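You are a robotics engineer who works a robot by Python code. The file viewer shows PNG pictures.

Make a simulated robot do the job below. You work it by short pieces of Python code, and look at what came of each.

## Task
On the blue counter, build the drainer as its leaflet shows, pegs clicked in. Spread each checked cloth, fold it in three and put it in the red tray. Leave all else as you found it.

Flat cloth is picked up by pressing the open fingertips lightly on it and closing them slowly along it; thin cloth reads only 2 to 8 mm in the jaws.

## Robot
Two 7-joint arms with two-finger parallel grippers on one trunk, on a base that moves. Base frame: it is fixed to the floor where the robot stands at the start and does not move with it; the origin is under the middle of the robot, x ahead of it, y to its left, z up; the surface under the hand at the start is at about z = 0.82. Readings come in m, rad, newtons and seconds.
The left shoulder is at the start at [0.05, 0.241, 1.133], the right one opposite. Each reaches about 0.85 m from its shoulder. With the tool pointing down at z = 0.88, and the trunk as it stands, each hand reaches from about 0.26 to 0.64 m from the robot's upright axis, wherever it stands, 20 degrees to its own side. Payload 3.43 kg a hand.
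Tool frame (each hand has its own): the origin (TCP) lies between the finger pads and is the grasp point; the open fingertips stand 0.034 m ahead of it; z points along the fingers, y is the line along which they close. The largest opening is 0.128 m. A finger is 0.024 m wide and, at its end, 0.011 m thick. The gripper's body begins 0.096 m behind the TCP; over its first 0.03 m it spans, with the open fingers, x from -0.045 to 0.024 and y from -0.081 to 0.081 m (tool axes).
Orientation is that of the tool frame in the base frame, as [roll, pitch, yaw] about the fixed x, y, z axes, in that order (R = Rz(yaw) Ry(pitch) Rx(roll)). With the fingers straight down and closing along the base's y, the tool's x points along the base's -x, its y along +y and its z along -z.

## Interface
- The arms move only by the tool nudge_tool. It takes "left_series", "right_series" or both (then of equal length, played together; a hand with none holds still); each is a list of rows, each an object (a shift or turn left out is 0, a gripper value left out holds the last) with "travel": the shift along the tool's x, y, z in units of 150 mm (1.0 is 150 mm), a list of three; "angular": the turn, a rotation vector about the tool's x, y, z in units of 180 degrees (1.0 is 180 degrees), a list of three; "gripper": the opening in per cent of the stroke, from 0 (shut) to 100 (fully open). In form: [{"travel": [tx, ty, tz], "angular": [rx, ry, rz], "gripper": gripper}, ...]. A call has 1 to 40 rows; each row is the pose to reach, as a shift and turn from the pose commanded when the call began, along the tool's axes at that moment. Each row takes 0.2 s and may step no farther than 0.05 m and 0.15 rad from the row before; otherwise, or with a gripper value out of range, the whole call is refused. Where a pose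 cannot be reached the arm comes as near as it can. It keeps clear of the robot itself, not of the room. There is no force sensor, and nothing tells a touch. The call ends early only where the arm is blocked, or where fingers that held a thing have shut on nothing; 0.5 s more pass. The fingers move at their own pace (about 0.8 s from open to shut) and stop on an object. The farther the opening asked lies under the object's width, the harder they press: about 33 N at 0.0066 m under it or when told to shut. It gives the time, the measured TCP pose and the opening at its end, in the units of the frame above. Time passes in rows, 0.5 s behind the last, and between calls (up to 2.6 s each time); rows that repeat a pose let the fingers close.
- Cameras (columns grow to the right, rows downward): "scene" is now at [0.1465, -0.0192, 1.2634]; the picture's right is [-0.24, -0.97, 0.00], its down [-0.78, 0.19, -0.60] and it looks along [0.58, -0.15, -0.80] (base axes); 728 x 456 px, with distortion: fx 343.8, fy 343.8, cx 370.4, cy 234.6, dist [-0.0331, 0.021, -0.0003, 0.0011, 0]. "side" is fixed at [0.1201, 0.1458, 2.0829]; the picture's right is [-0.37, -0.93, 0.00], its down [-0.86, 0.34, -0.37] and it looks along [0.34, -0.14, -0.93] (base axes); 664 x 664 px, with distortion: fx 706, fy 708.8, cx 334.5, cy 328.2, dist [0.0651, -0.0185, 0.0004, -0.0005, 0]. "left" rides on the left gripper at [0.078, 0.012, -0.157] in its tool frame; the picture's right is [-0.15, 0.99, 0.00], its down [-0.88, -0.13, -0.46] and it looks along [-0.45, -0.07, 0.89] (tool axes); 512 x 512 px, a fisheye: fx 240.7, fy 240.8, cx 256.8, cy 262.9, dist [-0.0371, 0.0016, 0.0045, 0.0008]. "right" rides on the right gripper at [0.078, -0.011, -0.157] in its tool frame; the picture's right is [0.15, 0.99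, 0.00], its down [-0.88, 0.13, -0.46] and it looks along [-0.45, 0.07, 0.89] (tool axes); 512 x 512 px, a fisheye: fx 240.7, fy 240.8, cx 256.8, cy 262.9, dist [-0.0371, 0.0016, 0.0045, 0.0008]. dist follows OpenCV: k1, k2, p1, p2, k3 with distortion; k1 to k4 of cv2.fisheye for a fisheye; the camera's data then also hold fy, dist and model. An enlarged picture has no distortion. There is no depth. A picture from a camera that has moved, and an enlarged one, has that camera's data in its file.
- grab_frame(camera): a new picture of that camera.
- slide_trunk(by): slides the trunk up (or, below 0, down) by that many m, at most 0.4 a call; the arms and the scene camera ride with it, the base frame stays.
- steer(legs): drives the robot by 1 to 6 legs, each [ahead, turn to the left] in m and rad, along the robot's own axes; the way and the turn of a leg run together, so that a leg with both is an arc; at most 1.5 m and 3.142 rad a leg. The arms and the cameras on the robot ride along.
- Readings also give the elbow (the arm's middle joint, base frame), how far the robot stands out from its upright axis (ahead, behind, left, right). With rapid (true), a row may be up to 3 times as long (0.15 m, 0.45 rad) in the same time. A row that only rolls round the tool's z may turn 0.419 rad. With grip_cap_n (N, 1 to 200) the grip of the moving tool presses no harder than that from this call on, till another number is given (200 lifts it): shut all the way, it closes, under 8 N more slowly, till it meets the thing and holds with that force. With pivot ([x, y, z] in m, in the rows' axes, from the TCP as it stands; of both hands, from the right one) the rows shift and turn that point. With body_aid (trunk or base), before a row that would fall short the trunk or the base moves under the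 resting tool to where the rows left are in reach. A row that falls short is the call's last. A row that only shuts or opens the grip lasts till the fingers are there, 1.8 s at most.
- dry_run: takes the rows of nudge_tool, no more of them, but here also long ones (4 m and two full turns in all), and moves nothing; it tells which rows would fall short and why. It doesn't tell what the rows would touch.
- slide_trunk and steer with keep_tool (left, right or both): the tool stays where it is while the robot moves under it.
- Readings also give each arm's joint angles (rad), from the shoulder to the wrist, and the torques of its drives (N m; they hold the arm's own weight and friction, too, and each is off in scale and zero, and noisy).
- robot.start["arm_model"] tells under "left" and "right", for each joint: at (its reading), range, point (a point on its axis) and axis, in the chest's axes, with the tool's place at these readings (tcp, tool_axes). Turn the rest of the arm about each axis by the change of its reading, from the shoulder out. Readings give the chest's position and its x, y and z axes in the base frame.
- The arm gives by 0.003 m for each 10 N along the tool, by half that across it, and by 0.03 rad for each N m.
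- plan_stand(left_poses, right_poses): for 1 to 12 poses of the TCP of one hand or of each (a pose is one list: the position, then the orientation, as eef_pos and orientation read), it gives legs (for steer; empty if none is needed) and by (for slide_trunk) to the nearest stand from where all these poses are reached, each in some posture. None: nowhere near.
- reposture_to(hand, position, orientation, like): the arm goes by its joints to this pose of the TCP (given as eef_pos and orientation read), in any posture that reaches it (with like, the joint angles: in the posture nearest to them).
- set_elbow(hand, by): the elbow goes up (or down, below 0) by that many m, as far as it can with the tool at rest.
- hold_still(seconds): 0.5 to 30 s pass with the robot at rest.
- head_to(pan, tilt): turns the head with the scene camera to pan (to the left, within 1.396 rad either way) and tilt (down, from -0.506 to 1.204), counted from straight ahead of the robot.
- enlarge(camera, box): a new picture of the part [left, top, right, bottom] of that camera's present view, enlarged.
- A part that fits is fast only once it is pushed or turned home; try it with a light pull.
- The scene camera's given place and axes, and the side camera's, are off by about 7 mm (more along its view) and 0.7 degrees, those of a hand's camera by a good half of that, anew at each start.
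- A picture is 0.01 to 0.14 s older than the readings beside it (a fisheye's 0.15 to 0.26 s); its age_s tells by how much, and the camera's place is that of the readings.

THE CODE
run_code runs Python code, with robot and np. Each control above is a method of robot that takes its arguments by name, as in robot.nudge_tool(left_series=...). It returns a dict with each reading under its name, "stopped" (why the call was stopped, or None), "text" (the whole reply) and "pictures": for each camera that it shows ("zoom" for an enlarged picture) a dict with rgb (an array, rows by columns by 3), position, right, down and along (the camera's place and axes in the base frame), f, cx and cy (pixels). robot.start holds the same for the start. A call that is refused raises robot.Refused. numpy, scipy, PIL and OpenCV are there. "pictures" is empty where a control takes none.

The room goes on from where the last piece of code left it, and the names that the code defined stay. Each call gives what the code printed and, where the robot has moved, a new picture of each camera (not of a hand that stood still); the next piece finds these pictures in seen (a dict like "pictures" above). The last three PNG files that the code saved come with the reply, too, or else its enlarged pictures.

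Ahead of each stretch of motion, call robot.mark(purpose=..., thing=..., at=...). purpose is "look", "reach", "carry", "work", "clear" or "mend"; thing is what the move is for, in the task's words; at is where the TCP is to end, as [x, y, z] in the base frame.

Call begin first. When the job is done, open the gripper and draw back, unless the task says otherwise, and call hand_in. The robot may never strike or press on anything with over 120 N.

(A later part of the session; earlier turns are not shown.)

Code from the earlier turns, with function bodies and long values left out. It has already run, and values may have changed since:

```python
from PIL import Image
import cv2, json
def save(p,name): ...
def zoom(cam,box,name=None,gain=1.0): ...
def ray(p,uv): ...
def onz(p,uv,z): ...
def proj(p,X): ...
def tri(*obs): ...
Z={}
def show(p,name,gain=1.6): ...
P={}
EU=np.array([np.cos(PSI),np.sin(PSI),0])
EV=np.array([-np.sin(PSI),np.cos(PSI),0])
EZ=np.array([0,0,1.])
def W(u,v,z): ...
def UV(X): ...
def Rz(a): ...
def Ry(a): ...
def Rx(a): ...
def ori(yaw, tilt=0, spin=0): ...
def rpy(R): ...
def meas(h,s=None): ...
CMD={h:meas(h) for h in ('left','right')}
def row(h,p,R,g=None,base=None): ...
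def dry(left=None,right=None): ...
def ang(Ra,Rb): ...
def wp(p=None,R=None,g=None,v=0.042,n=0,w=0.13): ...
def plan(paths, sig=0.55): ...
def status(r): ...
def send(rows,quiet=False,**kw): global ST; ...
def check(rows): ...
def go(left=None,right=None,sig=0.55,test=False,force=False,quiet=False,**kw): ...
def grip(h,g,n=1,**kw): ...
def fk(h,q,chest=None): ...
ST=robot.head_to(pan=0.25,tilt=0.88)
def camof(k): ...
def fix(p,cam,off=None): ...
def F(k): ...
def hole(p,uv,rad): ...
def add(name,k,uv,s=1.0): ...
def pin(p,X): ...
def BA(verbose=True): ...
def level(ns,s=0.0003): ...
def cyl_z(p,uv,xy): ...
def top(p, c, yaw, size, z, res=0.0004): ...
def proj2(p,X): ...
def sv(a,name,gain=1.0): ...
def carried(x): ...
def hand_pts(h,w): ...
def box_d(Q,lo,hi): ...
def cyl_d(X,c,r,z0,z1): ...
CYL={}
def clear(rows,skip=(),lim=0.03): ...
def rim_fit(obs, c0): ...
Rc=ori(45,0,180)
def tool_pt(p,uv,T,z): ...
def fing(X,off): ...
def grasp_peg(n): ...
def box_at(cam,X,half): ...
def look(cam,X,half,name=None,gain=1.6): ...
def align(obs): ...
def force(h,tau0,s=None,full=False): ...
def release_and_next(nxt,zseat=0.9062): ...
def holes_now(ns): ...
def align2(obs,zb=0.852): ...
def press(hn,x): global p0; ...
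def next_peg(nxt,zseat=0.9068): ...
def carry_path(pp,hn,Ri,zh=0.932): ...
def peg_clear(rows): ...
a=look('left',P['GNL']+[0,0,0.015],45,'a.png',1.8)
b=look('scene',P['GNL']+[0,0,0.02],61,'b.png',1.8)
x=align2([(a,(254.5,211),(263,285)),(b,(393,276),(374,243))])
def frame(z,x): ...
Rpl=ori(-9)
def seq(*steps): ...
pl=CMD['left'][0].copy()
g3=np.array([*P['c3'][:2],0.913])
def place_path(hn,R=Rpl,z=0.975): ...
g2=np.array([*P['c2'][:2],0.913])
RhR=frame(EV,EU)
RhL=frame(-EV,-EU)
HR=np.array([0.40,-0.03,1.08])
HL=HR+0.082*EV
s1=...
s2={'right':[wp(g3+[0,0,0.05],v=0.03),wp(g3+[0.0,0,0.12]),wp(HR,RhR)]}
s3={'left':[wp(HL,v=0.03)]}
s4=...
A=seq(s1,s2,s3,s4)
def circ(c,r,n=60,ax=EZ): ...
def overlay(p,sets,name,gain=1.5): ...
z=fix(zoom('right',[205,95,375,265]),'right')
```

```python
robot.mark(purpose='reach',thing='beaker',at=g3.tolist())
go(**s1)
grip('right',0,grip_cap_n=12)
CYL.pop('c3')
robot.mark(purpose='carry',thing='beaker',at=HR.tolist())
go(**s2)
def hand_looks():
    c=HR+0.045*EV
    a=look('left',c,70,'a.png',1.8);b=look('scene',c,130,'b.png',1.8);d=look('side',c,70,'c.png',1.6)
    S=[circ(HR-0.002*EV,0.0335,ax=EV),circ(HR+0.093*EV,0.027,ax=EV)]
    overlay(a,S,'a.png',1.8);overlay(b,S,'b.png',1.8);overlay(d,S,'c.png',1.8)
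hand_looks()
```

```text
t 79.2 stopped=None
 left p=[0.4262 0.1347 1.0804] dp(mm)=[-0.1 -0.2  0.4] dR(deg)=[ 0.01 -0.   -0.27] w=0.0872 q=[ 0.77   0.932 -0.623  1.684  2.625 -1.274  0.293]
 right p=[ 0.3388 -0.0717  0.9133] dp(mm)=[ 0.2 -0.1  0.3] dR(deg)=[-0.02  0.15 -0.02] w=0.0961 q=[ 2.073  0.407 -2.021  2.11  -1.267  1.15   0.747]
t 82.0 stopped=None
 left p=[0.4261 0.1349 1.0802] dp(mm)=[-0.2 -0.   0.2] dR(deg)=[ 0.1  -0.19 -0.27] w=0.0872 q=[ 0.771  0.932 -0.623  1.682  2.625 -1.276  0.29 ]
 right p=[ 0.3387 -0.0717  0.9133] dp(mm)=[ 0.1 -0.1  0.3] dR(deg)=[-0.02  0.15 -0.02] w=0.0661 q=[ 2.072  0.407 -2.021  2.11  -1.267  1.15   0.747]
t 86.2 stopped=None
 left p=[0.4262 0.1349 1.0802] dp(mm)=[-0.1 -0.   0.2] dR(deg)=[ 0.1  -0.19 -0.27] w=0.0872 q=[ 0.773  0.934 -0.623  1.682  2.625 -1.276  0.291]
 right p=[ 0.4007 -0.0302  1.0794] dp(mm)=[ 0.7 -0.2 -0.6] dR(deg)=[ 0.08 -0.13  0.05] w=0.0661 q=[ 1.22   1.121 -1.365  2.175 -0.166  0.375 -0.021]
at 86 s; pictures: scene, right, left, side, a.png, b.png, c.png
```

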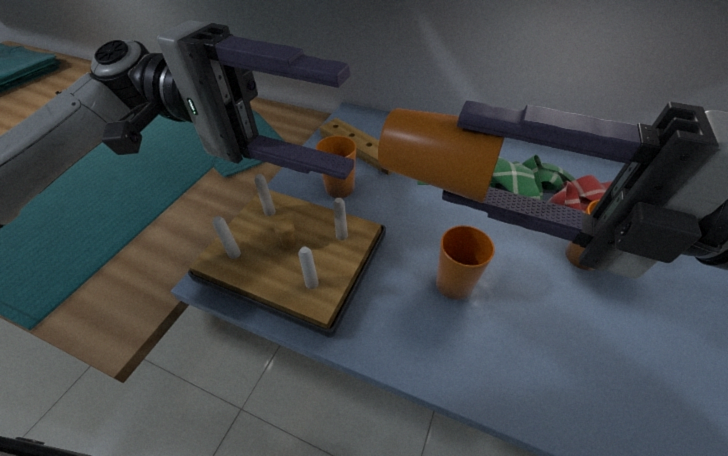

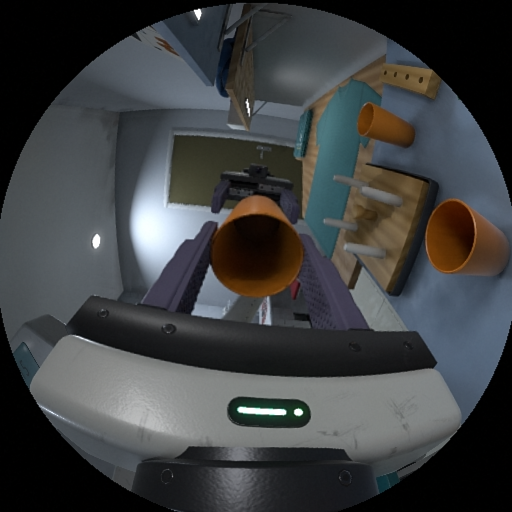

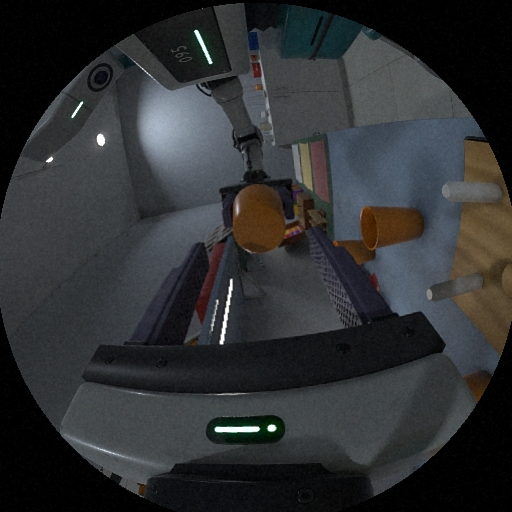

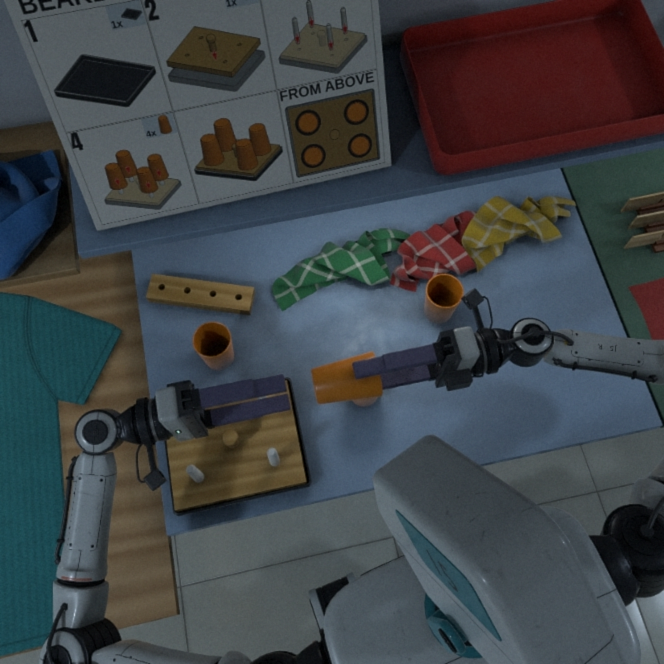

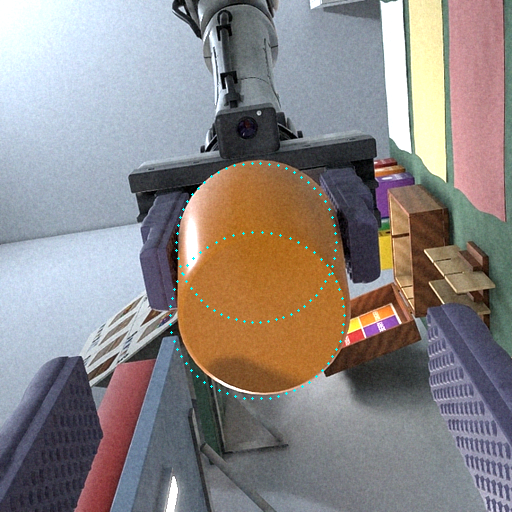

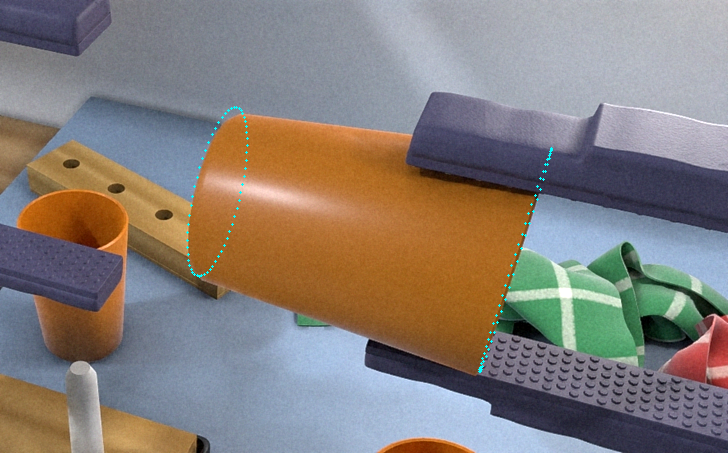

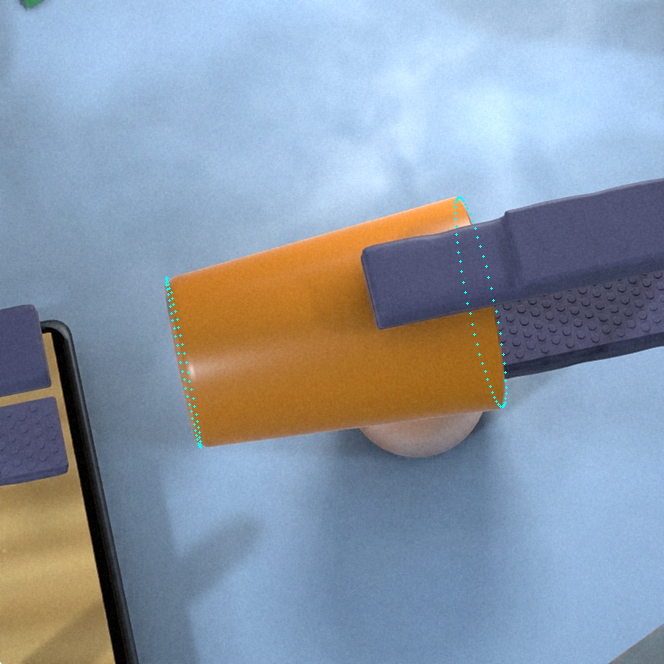

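```python
robot.mark(purpose='reach',thing='beaker',at=HL.tolist())
go(**s3,quiet=True)
grip('left',0,grip_cap_n=12)
assert 0.052<ST['left_gripper_width']<0.066
robot.mark(purpose='carry',thing='beaker',at=[*P['GFL'][:2],0.937])
s4={'left':[wp(n=2),wp(n=2)]+place_path('GFL',z=1.025),'right':[wp(g=75,n=2),wp(HR-0.06*EV),wp(g2+[0,0,0.11],Rc),wp(g2+[0,0,0.07],Rc)]}
go(**s4)
def held_looks(h):
    p,R=meas(h);c=p+0.04*R[:,2]
    S=[circ(p+0.084*R[:,2],0.0335,ax=R[:,2]),circ(p-0.011*R[:,2],0.027,ax=R[:,2])]
    overlay(look(h,c,90),S,'a.png',1.8);overlay(look('scene',c-[0,0,0.04],120),S,'b.png',1.8)
held_looks('left')
```

```text
t 90.5 stopped=None
 left p=[0.4132 0.051  1.0796] dp(mm)=[ 0.3  0.  -0.4] dR(deg)=[ 0.39 -0.18  0.08] w=0.0587 q=[ 0.773  0.784 -0.658  1.822  2.443 -1.077  0.424]
 right p=[ 0.4004 -0.0301  1.0798] dp(mm)=[ 0.4 -0.1 -0.2] dR(deg)=[ 0.25 -0.16  0.17] w=0.0661 q=[ 1.213  1.121 -1.36   2.175 -0.162  0.377 -0.03 ]
t 95.7 stopped=None
 left p=[0.4956 0.2696 1.0247] dp(mm)=[ 0.2  0.6 -0.3] dR(deg)=[ 0.19 -0.15  0.09] w=0.0587 q=[ 1.819  0.819 -1.524  1.55   1.735 -1.801  0.599]
 right p=[ 0.4479 -0.0411  0.9827] dp(mm)=[-0.1  0.  -0.3] dR(deg)=[-0.14  0.1   0.09] w=0.0961 q=[ 1.97   0.304 -1.81   1.595 -1.189  1.461  0.436]
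at 96 s; pictures: scene, right, left, side, a.png, b.png
```

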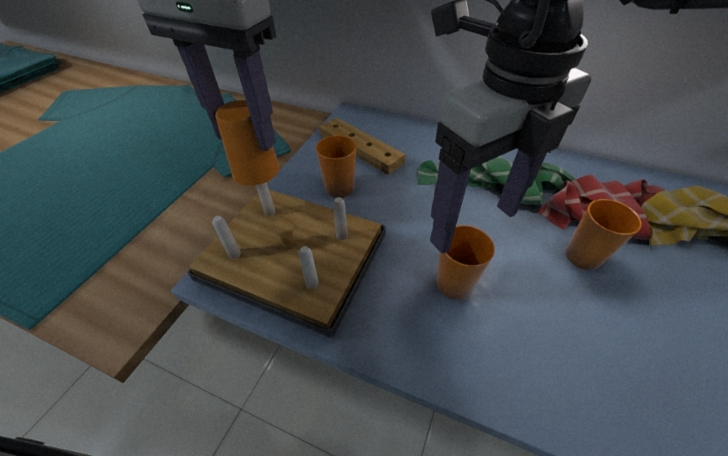

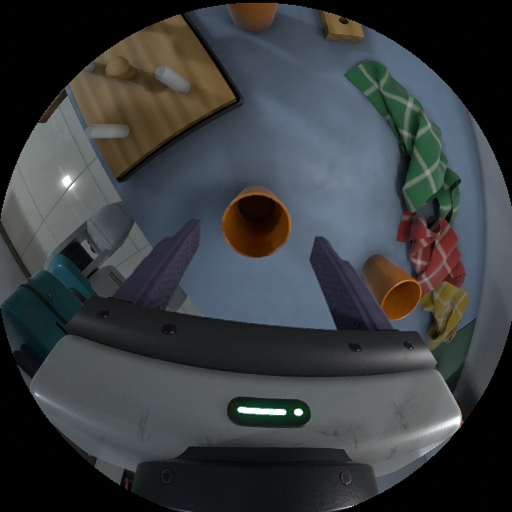

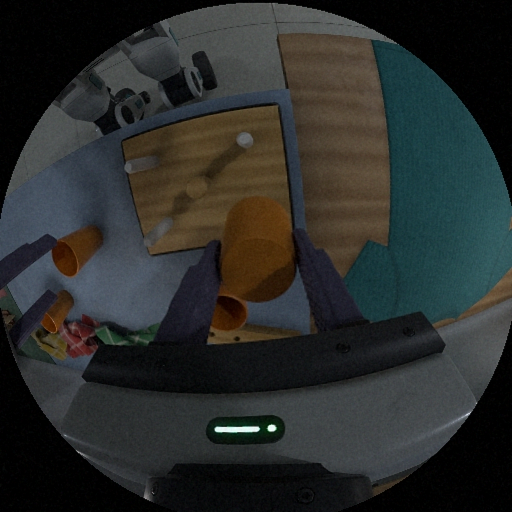

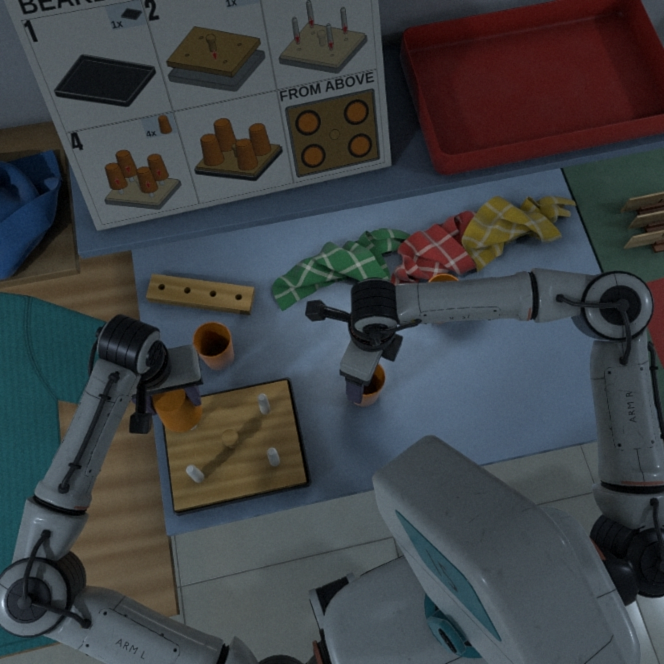

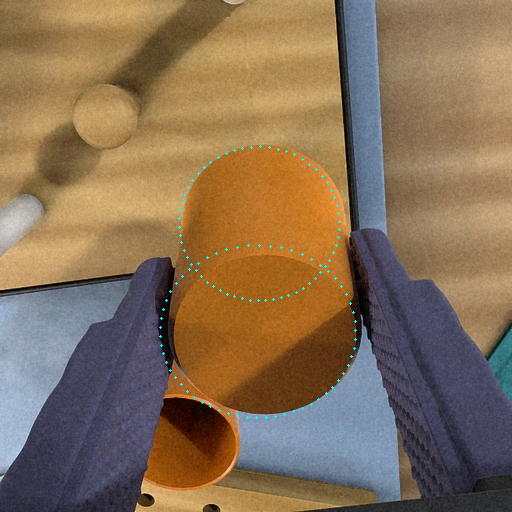

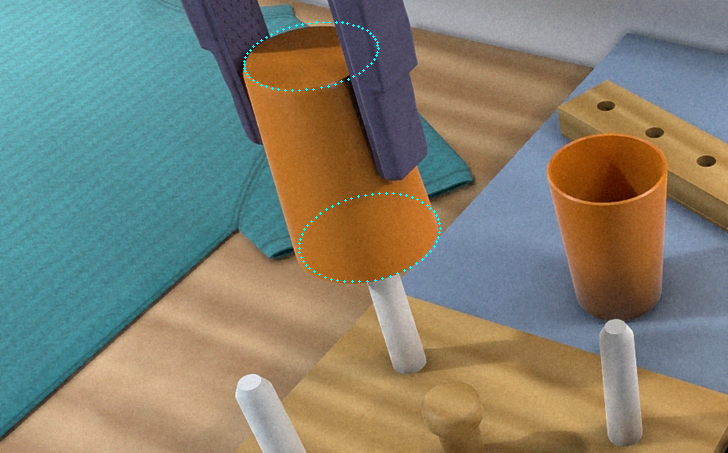

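```python
pl=np.array([*CMD['left'][0][:2],0.936])
robot.mark(purpose='carry',thing='beaker',at=pl.tolist())
go(left=[wp(pl+[0,0,0.012],v=0.03),wp(pl,v=0.008)],right=[wp(g2+[0,0,0.01],v=0.03),wp(g2)])
held_looks('left')
```

```text
t 97.4 stopped=None
 left p=[0.4953 0.2694 0.9376] dp(mm)=[-0.1  0.4  1.6] dR(deg)=[ 0.07 -0.13  0.09] w=0.0587 q=[ 1.66   0.86  -1.573  1.63   1.63  -1.632  0.616]
 right p=[ 0.4478 -0.0407  0.9133] dp(mm)=[-0.2  0.4  0.3] dR(deg)=[-0.06  0.19  0.09] w=0.0961 q=[ 1.857  0.297 -1.881  1.634 -1.302  1.339  0.475]
at 97 s; pictures: scene, right, left, side, a.png, b.png
```

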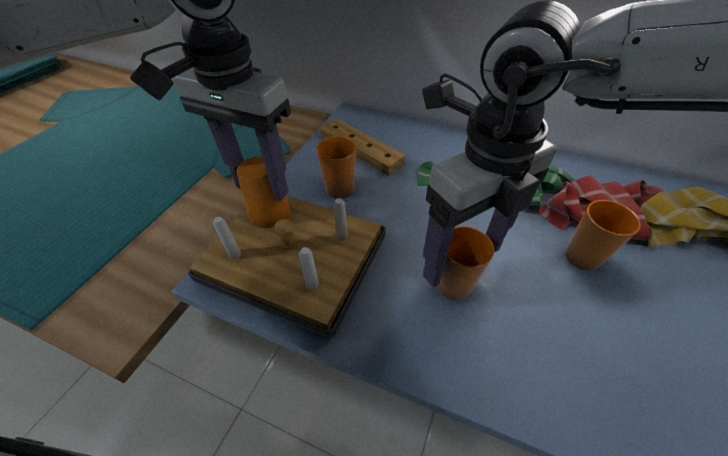

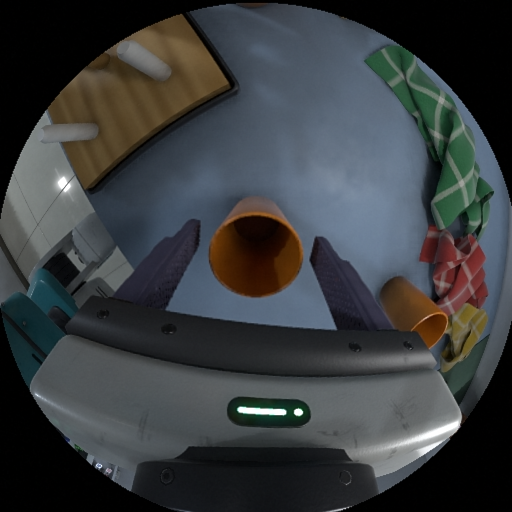

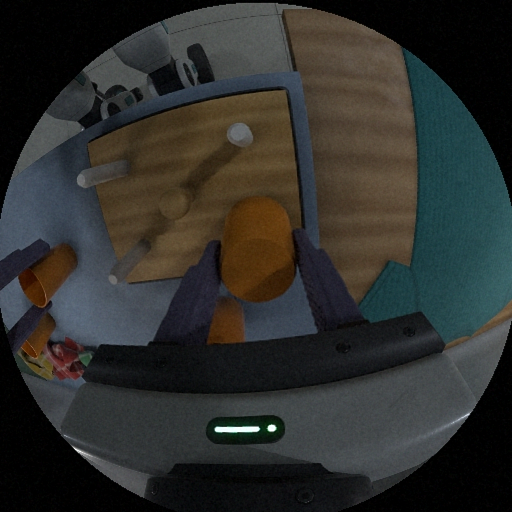

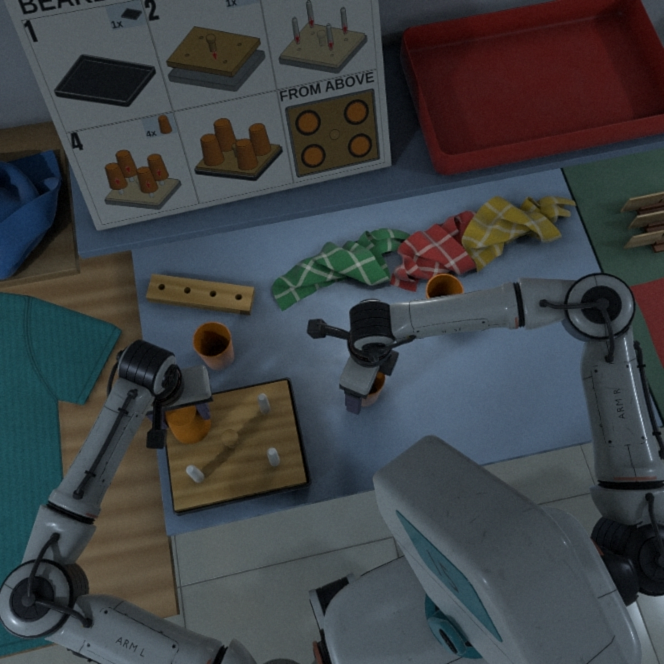

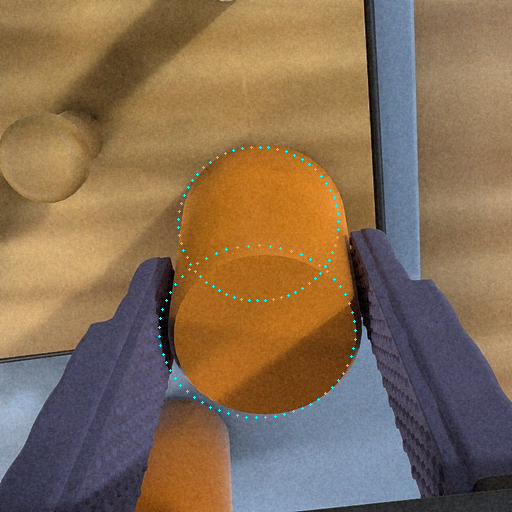

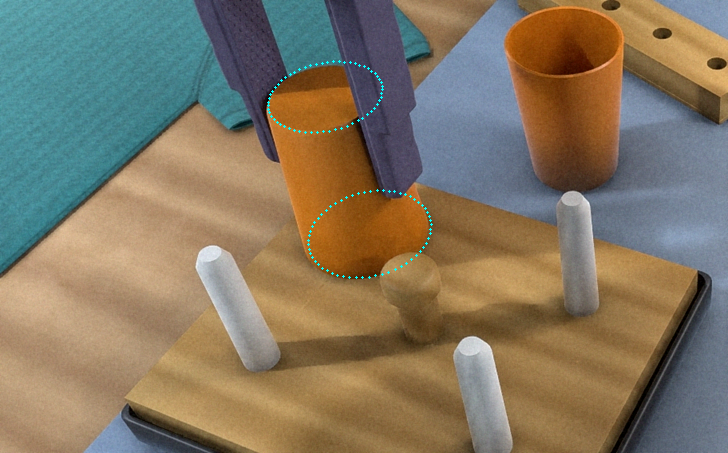

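```python
CYL['GFL']=(P['GFL'][:2],0.032,0.85,0.948);CYL.pop('c2')
robot.mark(purpose='reach',thing='beaker',at=g2.tolist())
send({'left':[(*CMD['left'],68)],'right':[(*CMD['right'],0)]},grip_cap_n=12)
assert 0.062<ST['right_gripper_width']<0.07
s2={'left':[wp(pl+[0,0,0.05],v=0.03),wp(pl+[-0.01,-0.01,0.11]),wp(HL+0.095*EV,RhL)],'right':[wp(g2+[0,0,0.05],v=0.03),wp(g2+[0.0,0,0.12]),wp(HR,RhR)]}
rows=go(**s2,test=True);clear(rows,lim=0.04)
robot.mark(purpose='carry',thing='beaker',at=HR.tolist())
go(**s2);hand_looks()
```

```text
t 100.2 stopped=None
 left p=[0.4954 0.2694 0.9363] dp(mm)=[-0.   0.4  0.3] dR(deg)=[ 0.07 -0.13  0.09] w=0.0868 q=[ 1.66   0.862 -1.574  1.632  1.628 -1.63   0.616]
 right p=[ 0.4477 -0.0407  0.9132] dp(mm)=[-0.3  0.4  0.2] dR(deg)=[-0.06  0.19  0.09] w=0.0663 q=[ 1.857  0.298 -1.881  1.635 -1.302  1.339  0.476]
19 rows: every row is in reach
clearance: {'l:knob': (0.025, 0), 'l:GFL': (0.011, 1)}
t 104.5 stopped=None
 left p=[0.4282 0.1449 1.0804] dp(mm)=[0.4 0.1 0.4] dR(deg)=[ 0.29 -0.05  0.14] w=0.0868 q=[ 0.967  1.059 -0.925  1.667  2.819 -1.23   0.134]
 right p=[ 0.4    -0.0303  1.0801] dp(mm)=[ 0.  -0.3  0.1] dR(deg)=[-0.11  0.13 -0.17] w=0.0661 q=[ 1.098  1.108 -1.22   2.18  -0.351  0.384  0.15 ]
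at 104 s; pictures: scene, right, left, side, a.png, b.png, c.png
```

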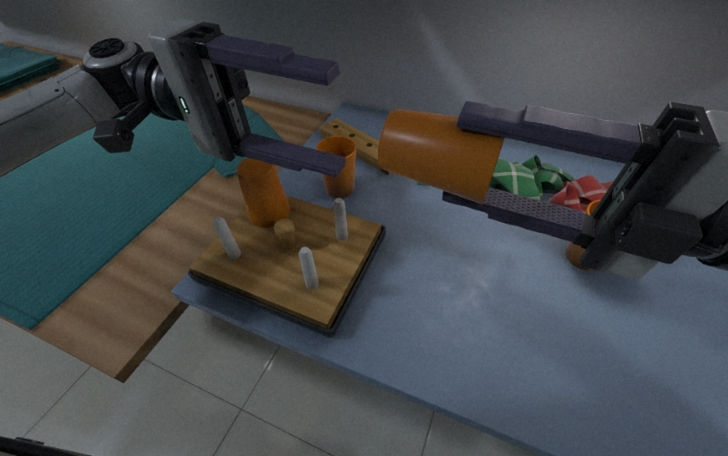

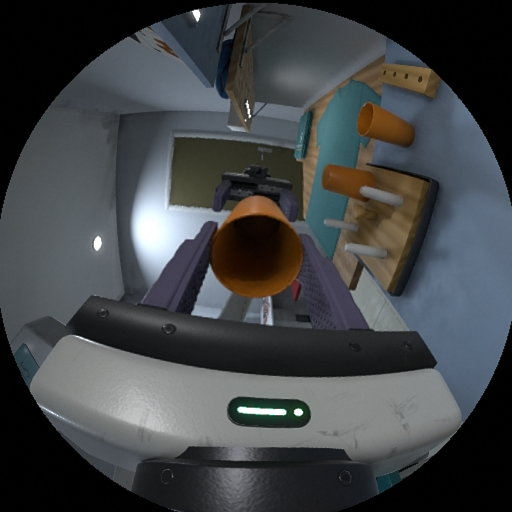

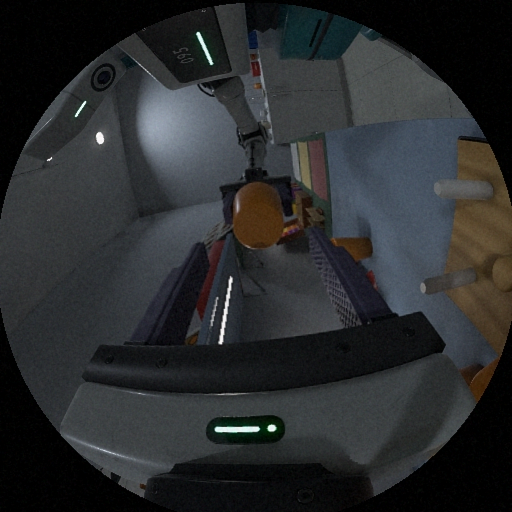

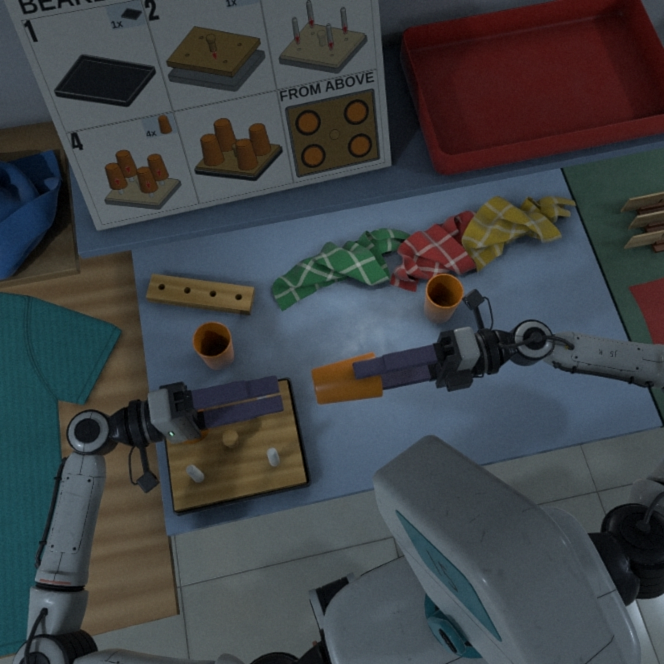

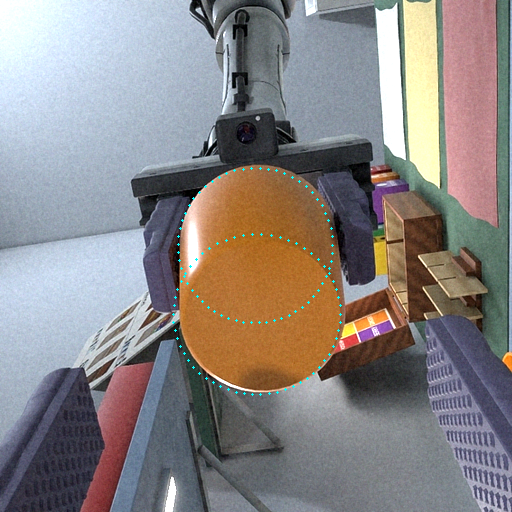

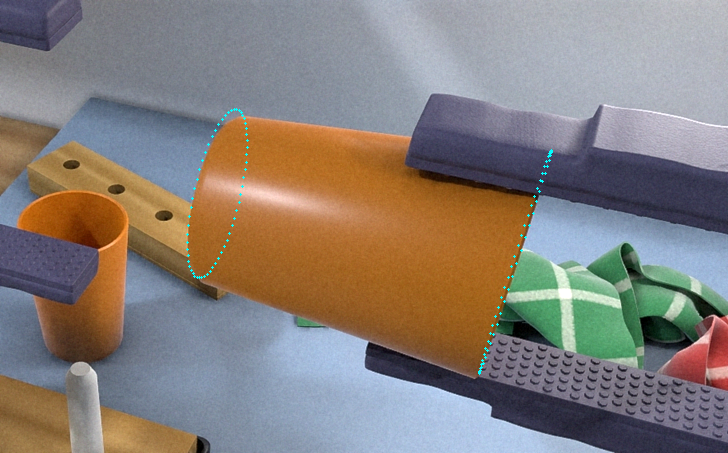

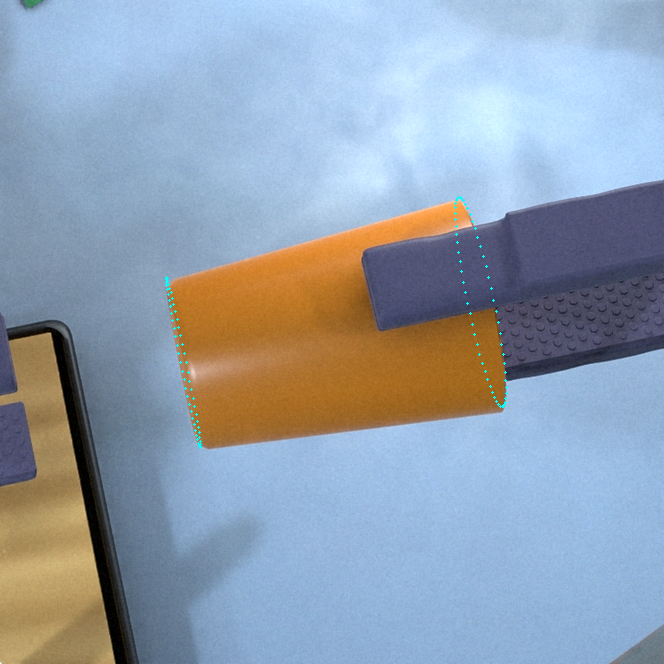

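```python
R4=ori(-9,20,180);g4=np.array([*P['c4'][:2],0.913])
def full_place(hn,R=Rpl):
    h=P[hn]+[0.0005,-0.002,0]
    return [wp([*h[:2],1.07],R),wp([*h[:2],0.95],R,v=0.03),wp([*h[:2],0.9368],R,v=0.008)]
s4={'left':[wp(n=2),wp(n=2)]+full_place('GNL'),'right':[wp(g=75,n=2),wp(HR-0.06*EV),wp(g4-0.11*R4[:,2]-0.05*EU,R4),wp(g4-0.045*R4[:,2],R4,v=0.03),wp(g4,R4,v=0.022)]}
# hand-over for the leaned grip
AX=np.array([0,1.,0]);Rrel=ori(-9,0,180).T@R4
HR4=np.array([0.43,-0.03,1.08]);RhR4=frame(AX,[1,0,0])@Rrel;RhL4=frame(-AX,[-1,0,0]);HL4=HR4+0.082*AX
plN=np.array([*(P['GNL']+[0.0005,-0.002,0])[:2],0.9368])
s5={'left':[wp(plN+[0,0,0.05],v=0.03),wp(plN+[0,-0.01,0.11]),wp(HL4+0.095*AX,RhL4)],'right':[wp(g4+[0,0,0.02]-0.01*EU,v=0.02),wp(g4+[0,0,0.07]-0.09*EU),wp(HR4,RhR4)]}
A=seq(s3,s4,s5,{'left':[wp(HL4)]});print(len(A['left']),check(A));clear(A,lim=0.04)
```

```text
53 every row is in reach
clearance: {'l:knob': (0.023, 29), 'l:GFL': (0.037, 0), 'l:GNL': (0.035, 30), 'r:shelf': (0.023, 25), 'r:c4': (0.015, 29), 'b:hands': (0.014, 4)}
at 104 s; pictures: scene, side
```

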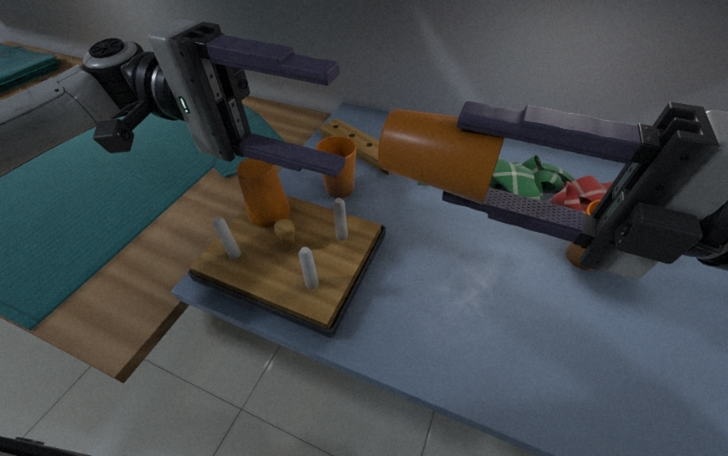

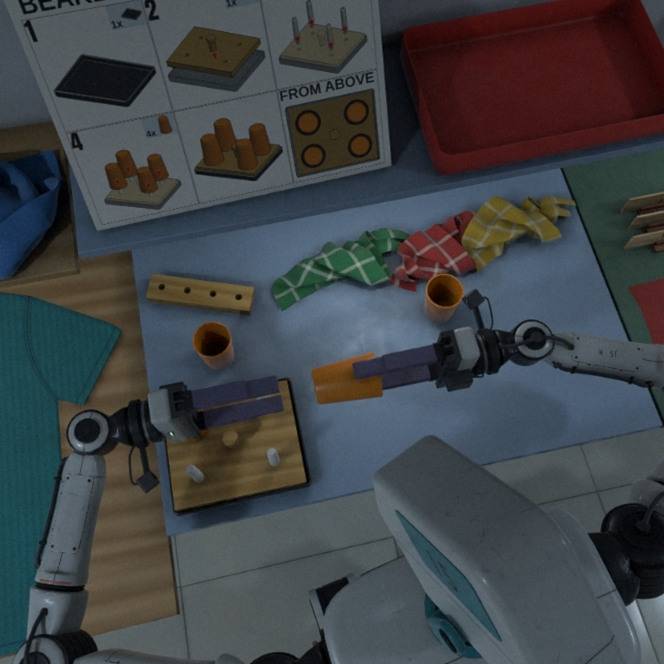

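```python
s4={'left':[wp(n=2),wp(n=2)]+full_place('GNL'),'right':[wp(g=75,n=2),wp(HR-0.06*EV),wp(g4+[0,0,0.06]-0.12*EU,R4),wp(g4+[0,0,0.012]-0.02*EU,R4,v=0.03),wp(g4,R4,v=0.015)]}
A=seq(s3,s4);print(len(A['left']),check(A));clear(A,lim=0.05)
robot.mark(purpose='reach',thing='beaker',at=HL.tolist())
go(**s3,quiet=True)
grip('left',0,grip_cap_n=12,quiet=True);print(ST['left_gripper_width'])
assert 0.052<ST['left_gripper_width']<0.066
robot.mark(purpose='carry',thing='beaker',at=plN.tolist())
go(**s4)
held_looks('left')
overlay(look('right',g4,80),[circ([*P['c4'][:2],0.915],0.034)],'c.png')
```

```text
29 every row is in reach
clearance: {'l:knob': (0.023, 28), 'l:GFL': (0.037, 0), 'l:GNL': (0.035, 26), 'r:c4': (0.015, 28), 'b:hands': (0.014, 4)}
0.0587
t 114.2 stopped=None
 left p=[0.4023 0.2843 0.9383] dp(mm)=[0.  0.5 1.5] dR(deg)=[ 0.01 -0.12  0.31] w=0.0587 q=[ 1.6    1.11  -1.47   2.025  1.639 -1.677  0.768]
 right p=[ 0.5487 -0.2368  0.9128] dp(mm)=[ 0.1 -0.4 -0.2] dR(deg)=[ 0.19 -0.03 -0.04] w=0.0961 q=[ 1.6    0.822 -1.606  1.759 -1.866  1.395  1.126]
at 114 s; pictures: scene, right, left, side, a.png, b.png, c.png
```

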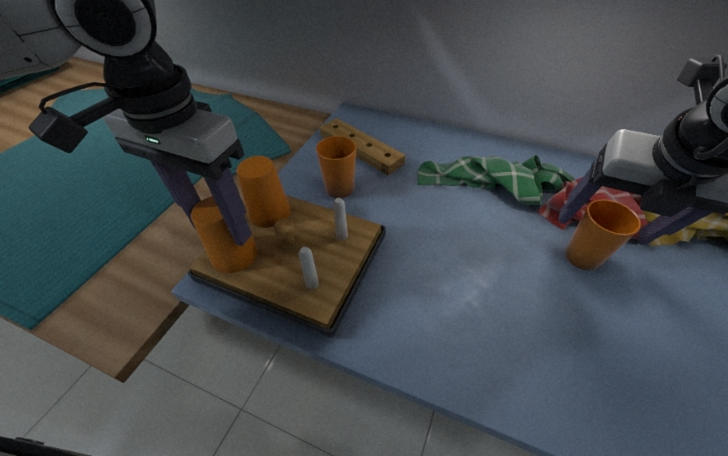

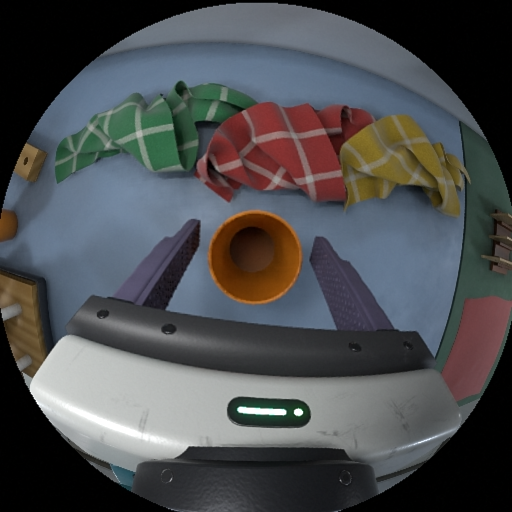

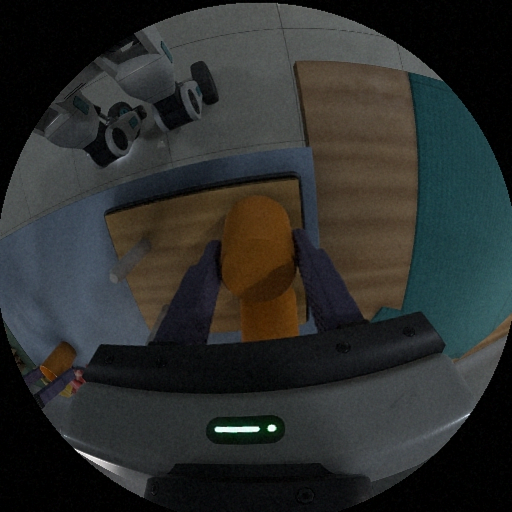

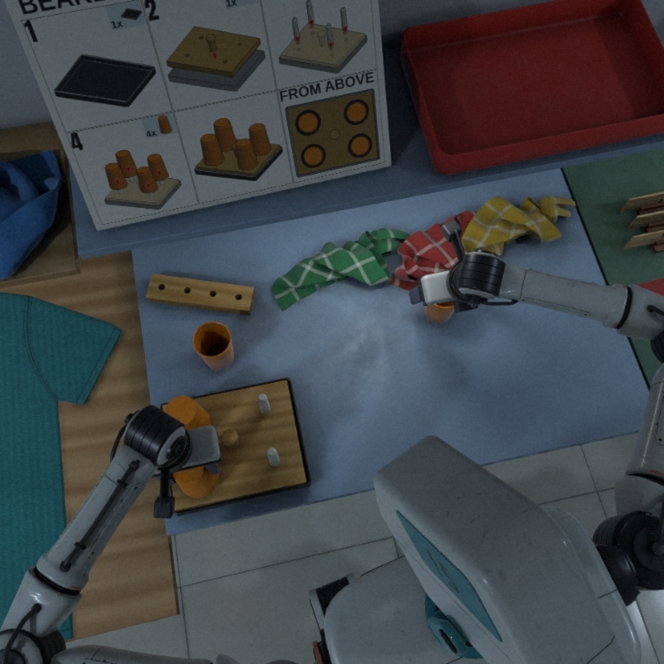

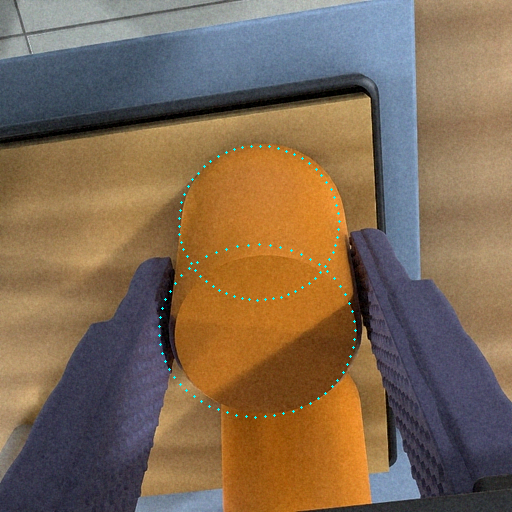

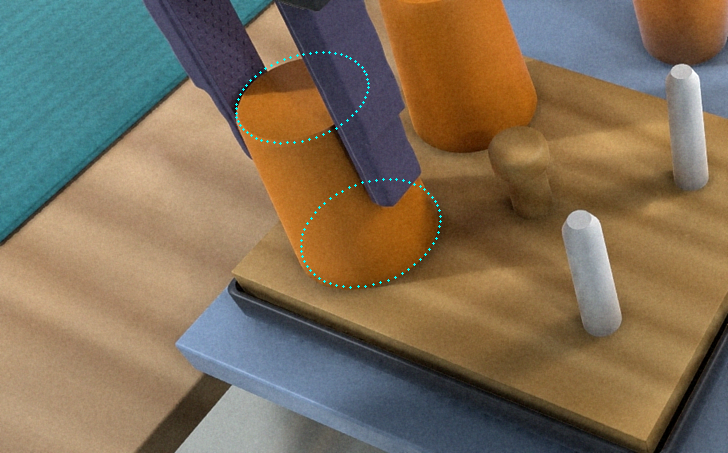

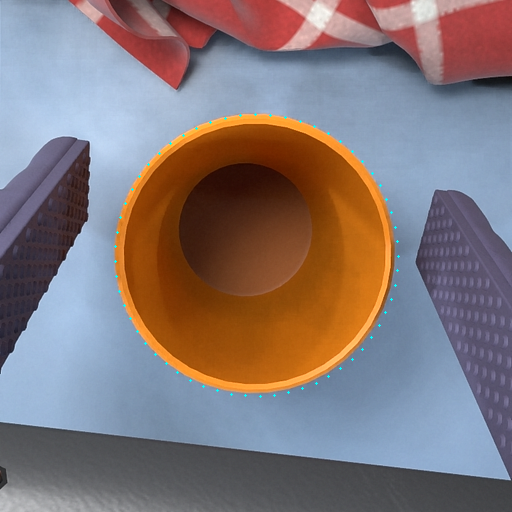

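```python
Z['r20_all']=fix(robot.grab_frame(camera='right')['pictures']['right'],'right',np.zeros(6))
Z['r20_g']=zoom('right',[50,70,215,200]);Z['r20_g2']=zoom('right',[140,70,270,190]);Z['r20_r']=zoom('right',[190,80,380,220]);Z['r20_y']=zoom('right',[330,100,475,225])
CYL['GNL']=(P['GNL'][:2],0.032,0.85,0.948);CYL.pop('c4')
robot.mark(purpose='reach',thing='beaker',at=g4.tolist())
send({'left':[(*CMD['left'],68)],'right':[(*CMD['right'],0)]},grip_cap_n=12,quiet=True);print(ST['right_gripper_width'])
assert 0.062<ST['right_gripper_width']<0.07
rows=go(**s5,test=True);clear(rows,lim=0.04)
robot.mark(purpose='carry',thing='beaker',at=HR4.tolist())
go(**s5)
def hand_looks(H,ax,taker='left'):
    c=H+0.045*ax
    S=[circ(H-0.002*ax,0.0335,ax=ax),circ(H+0.093*ax,0.026,ax=ax)]
    overlay(look(taker,c,70),S,'a.png',1.8);overlay(look('scene',c,130),S,'b.png',1.8);overlay(look('side',c,70),S,'c.png',1.8)
hand_looks(HR4,AX)
```

```text
0.0659
18 rows: every row is in reach
clearance: {'l:knob': (0.027, 0), 'l:GFL': (0.037, 17), 'l:GNL': (0.011, 1)}
t 121.2 stopped=None
 left p=[0.4299 0.1466 1.0802] dp(mm)=[-0.1 -0.4  0.2] dR(deg)=[ 0.18 -0.11  0.02] w=0.0868 q=[ 0.899  1.171 -0.906  1.808  2.854 -1.031  0.101]
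 right p=[ 0.4302 -0.0299  1.08  ] dp(mm)=[0.2 0.1 0. ] dR(deg)=[-0.06  0.02 -0.28] w=0.0659 q=[ 0.965  1.072 -1.086  2.234 -0.976  0.187  0.728]
at 121 s; pictures: scene, right, left, side, a.png, b.png, c.png
```

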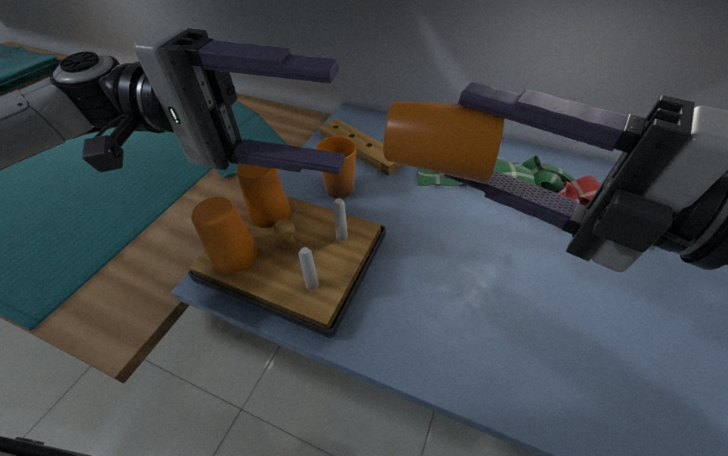

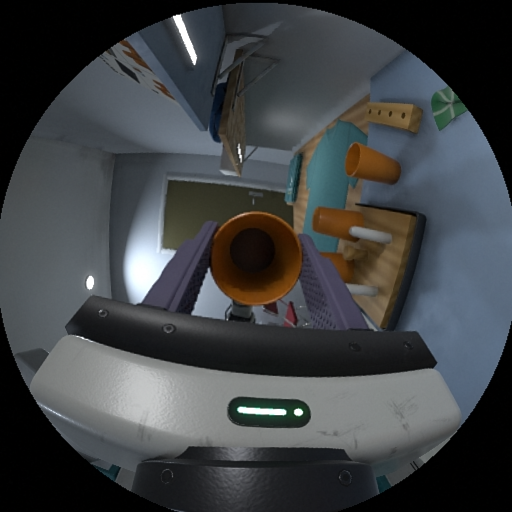

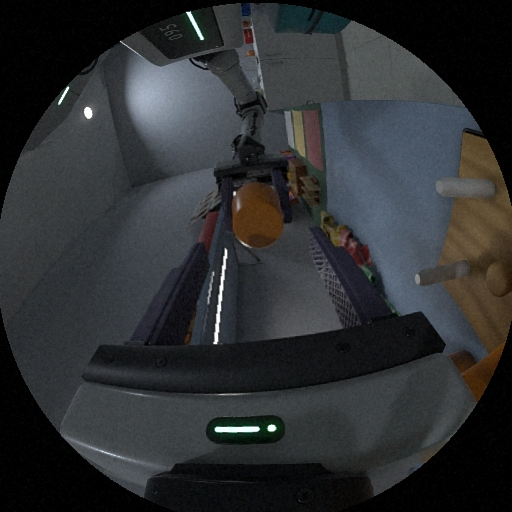

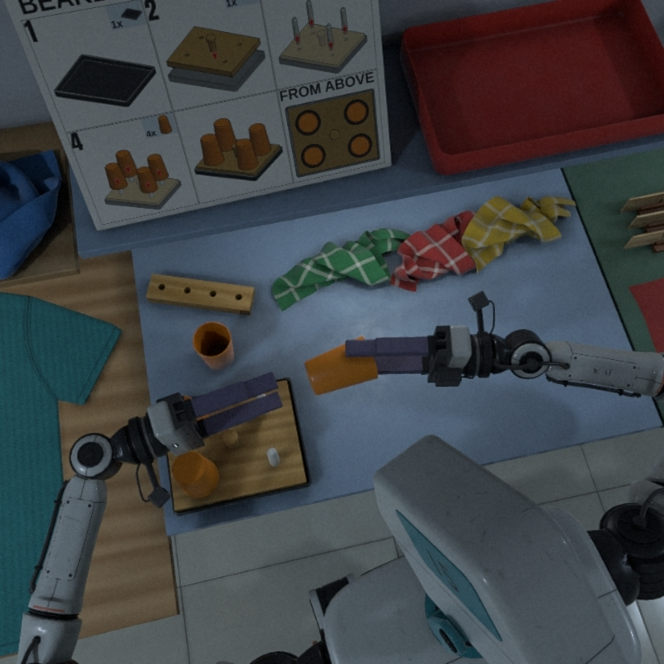

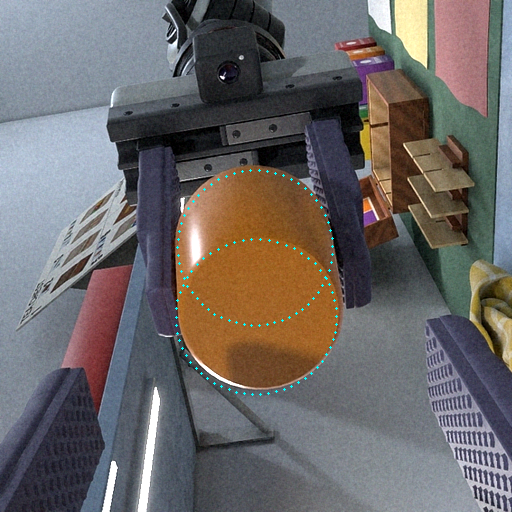

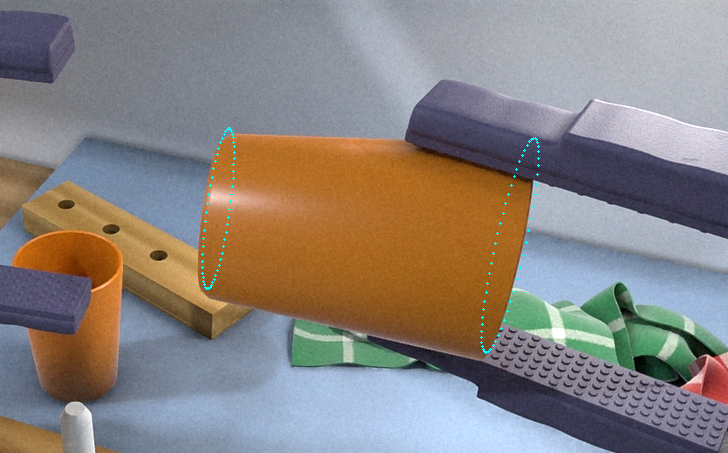

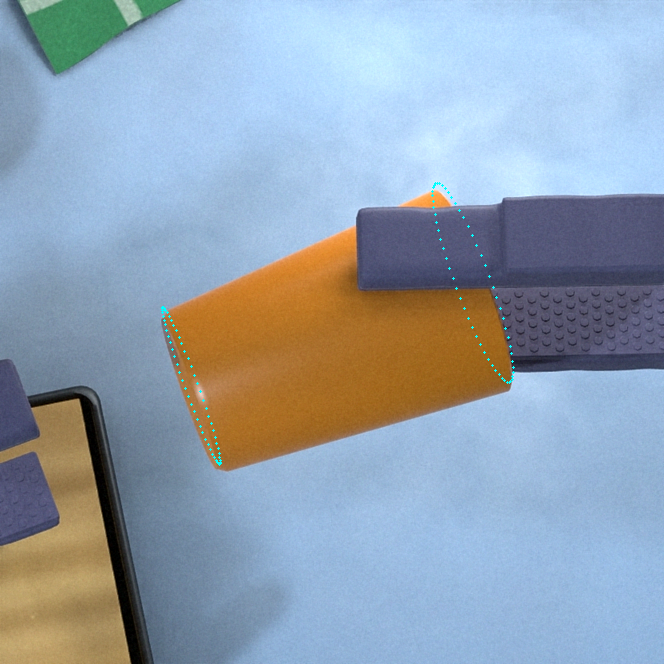

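```python
HL4=HR4+0.082*AX+[-0.0015,0.001,0]
R1=ori(-9,20);g1=np.array([*P['c1'][:2],0.913])+[0,-0.001,0];Rrel1=ori(-9).T@R1
H1=np.array([0.43,0.07,1.08]);RgL=frame(-AX,[-1,0,0])@Rrel1;RtR=frame(AX,[1,0,0]);HT=H1-0.082*AX
for hl,hr,yw in (('GNR','GFR',30),('GFR','GNR',30),('GNR','GFR',60)):
    plN=np.array([*(P[hl]+[0.0005,-0.002,0])[:2],0.9372])
    s3={'left':[wp(HL4,v=0.03)]}
    s4={'left':[wp(n=2),wp(n=2)]+full_place(hl),'right':[wp(g=68,n=2),wp(HR4-0.06*AX),wp(HT-0.1*AX,RtR),wp(),wp()]}
    s5={'left':[wp(plN+[0,0,0.065],v=0.03),wp(g1+[0,0,0.10]-0.07*EU,R1,g=75),wp(g1+[0,0,0.05]-0.02*EU,R1,v=0.03),wp(g1,R1,v=0.02)]}
    s6={'left':[wp(g1+[0,0,0.03],v=0.025),wp(g1+[0,0,0.135]-0.035*EU,v=0.035),wp(H1,RgL)]}
    s7={'right':[wp(HT,v=0.03)]}
    s8={'left':[wp(g=75,n=2),wp(H1+0.07*AX),wp(np.array([0.42,0.36,1.08]),ori(-9,10)),wp(),wp()],'right':[wp(n=2),wp(n=2)]+full_place(hr,ori(yw,0,180))}
    A=seq(s3,s4,s5,s6,s7,s8);print(hl,hr,len(A['left']),check(A));clear(A,lim=0.03)
```

```text
GNR GFR 92 right hand would fall short: row 37, 38, 39 (row 37: the arm would meet the robot's body; short by 0.003 m and 0.035 rad; no clear posture reaches the last pose from here; it does with the base 0.1 m ahead and 0.0 to the left; it does with the tool turned by [0.227, 0.14, 0.0] rad about the base axes; with body_aid the robot looks for a place from which the rows are in reach)
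clearance: {'l:c1': (0.014, 42), 'l:knob': (0.023, 28), 'l:GFL': (0.026, 34), 'r:shelf': (0.025, 76), 'r:knob': (0.014, 91), 'b:hands': (0.016, 5)}
GFR GNR 91 every row is in reach
clearance: {'l:c1': (0.014, 41), 'l:knob': (0.023, 28), 'l:GFL': (0.029, 33), 'b:hands': (0.016, 5)}
GNR GFR 93 right hand would fall short: row 37, 38, 39 (row 37: the arm would meet the robot's body; short by 0.004 m and 0.052 rad; no clear posture reaches the last pose from here; it does with the base 0.1 m ahead and 0.0 to the left; it does with the tool turned by [0.244, 0.07, 0.0] rad about the base axes; with body_aid the robot looks for a place from which the rows are in reach)
clearance: {'l:c1': (0.014, 42), 'l:knob': (0.023, 28), 'l:GFL': (0.026, 34), 'r:shelf': (0.018, 76), 'r:knob': (0.022, 92), 'r:GNR': (0.026, 92), 'b:hands': (0.016, 5)}
at 121 s; pictures: scene, side
```

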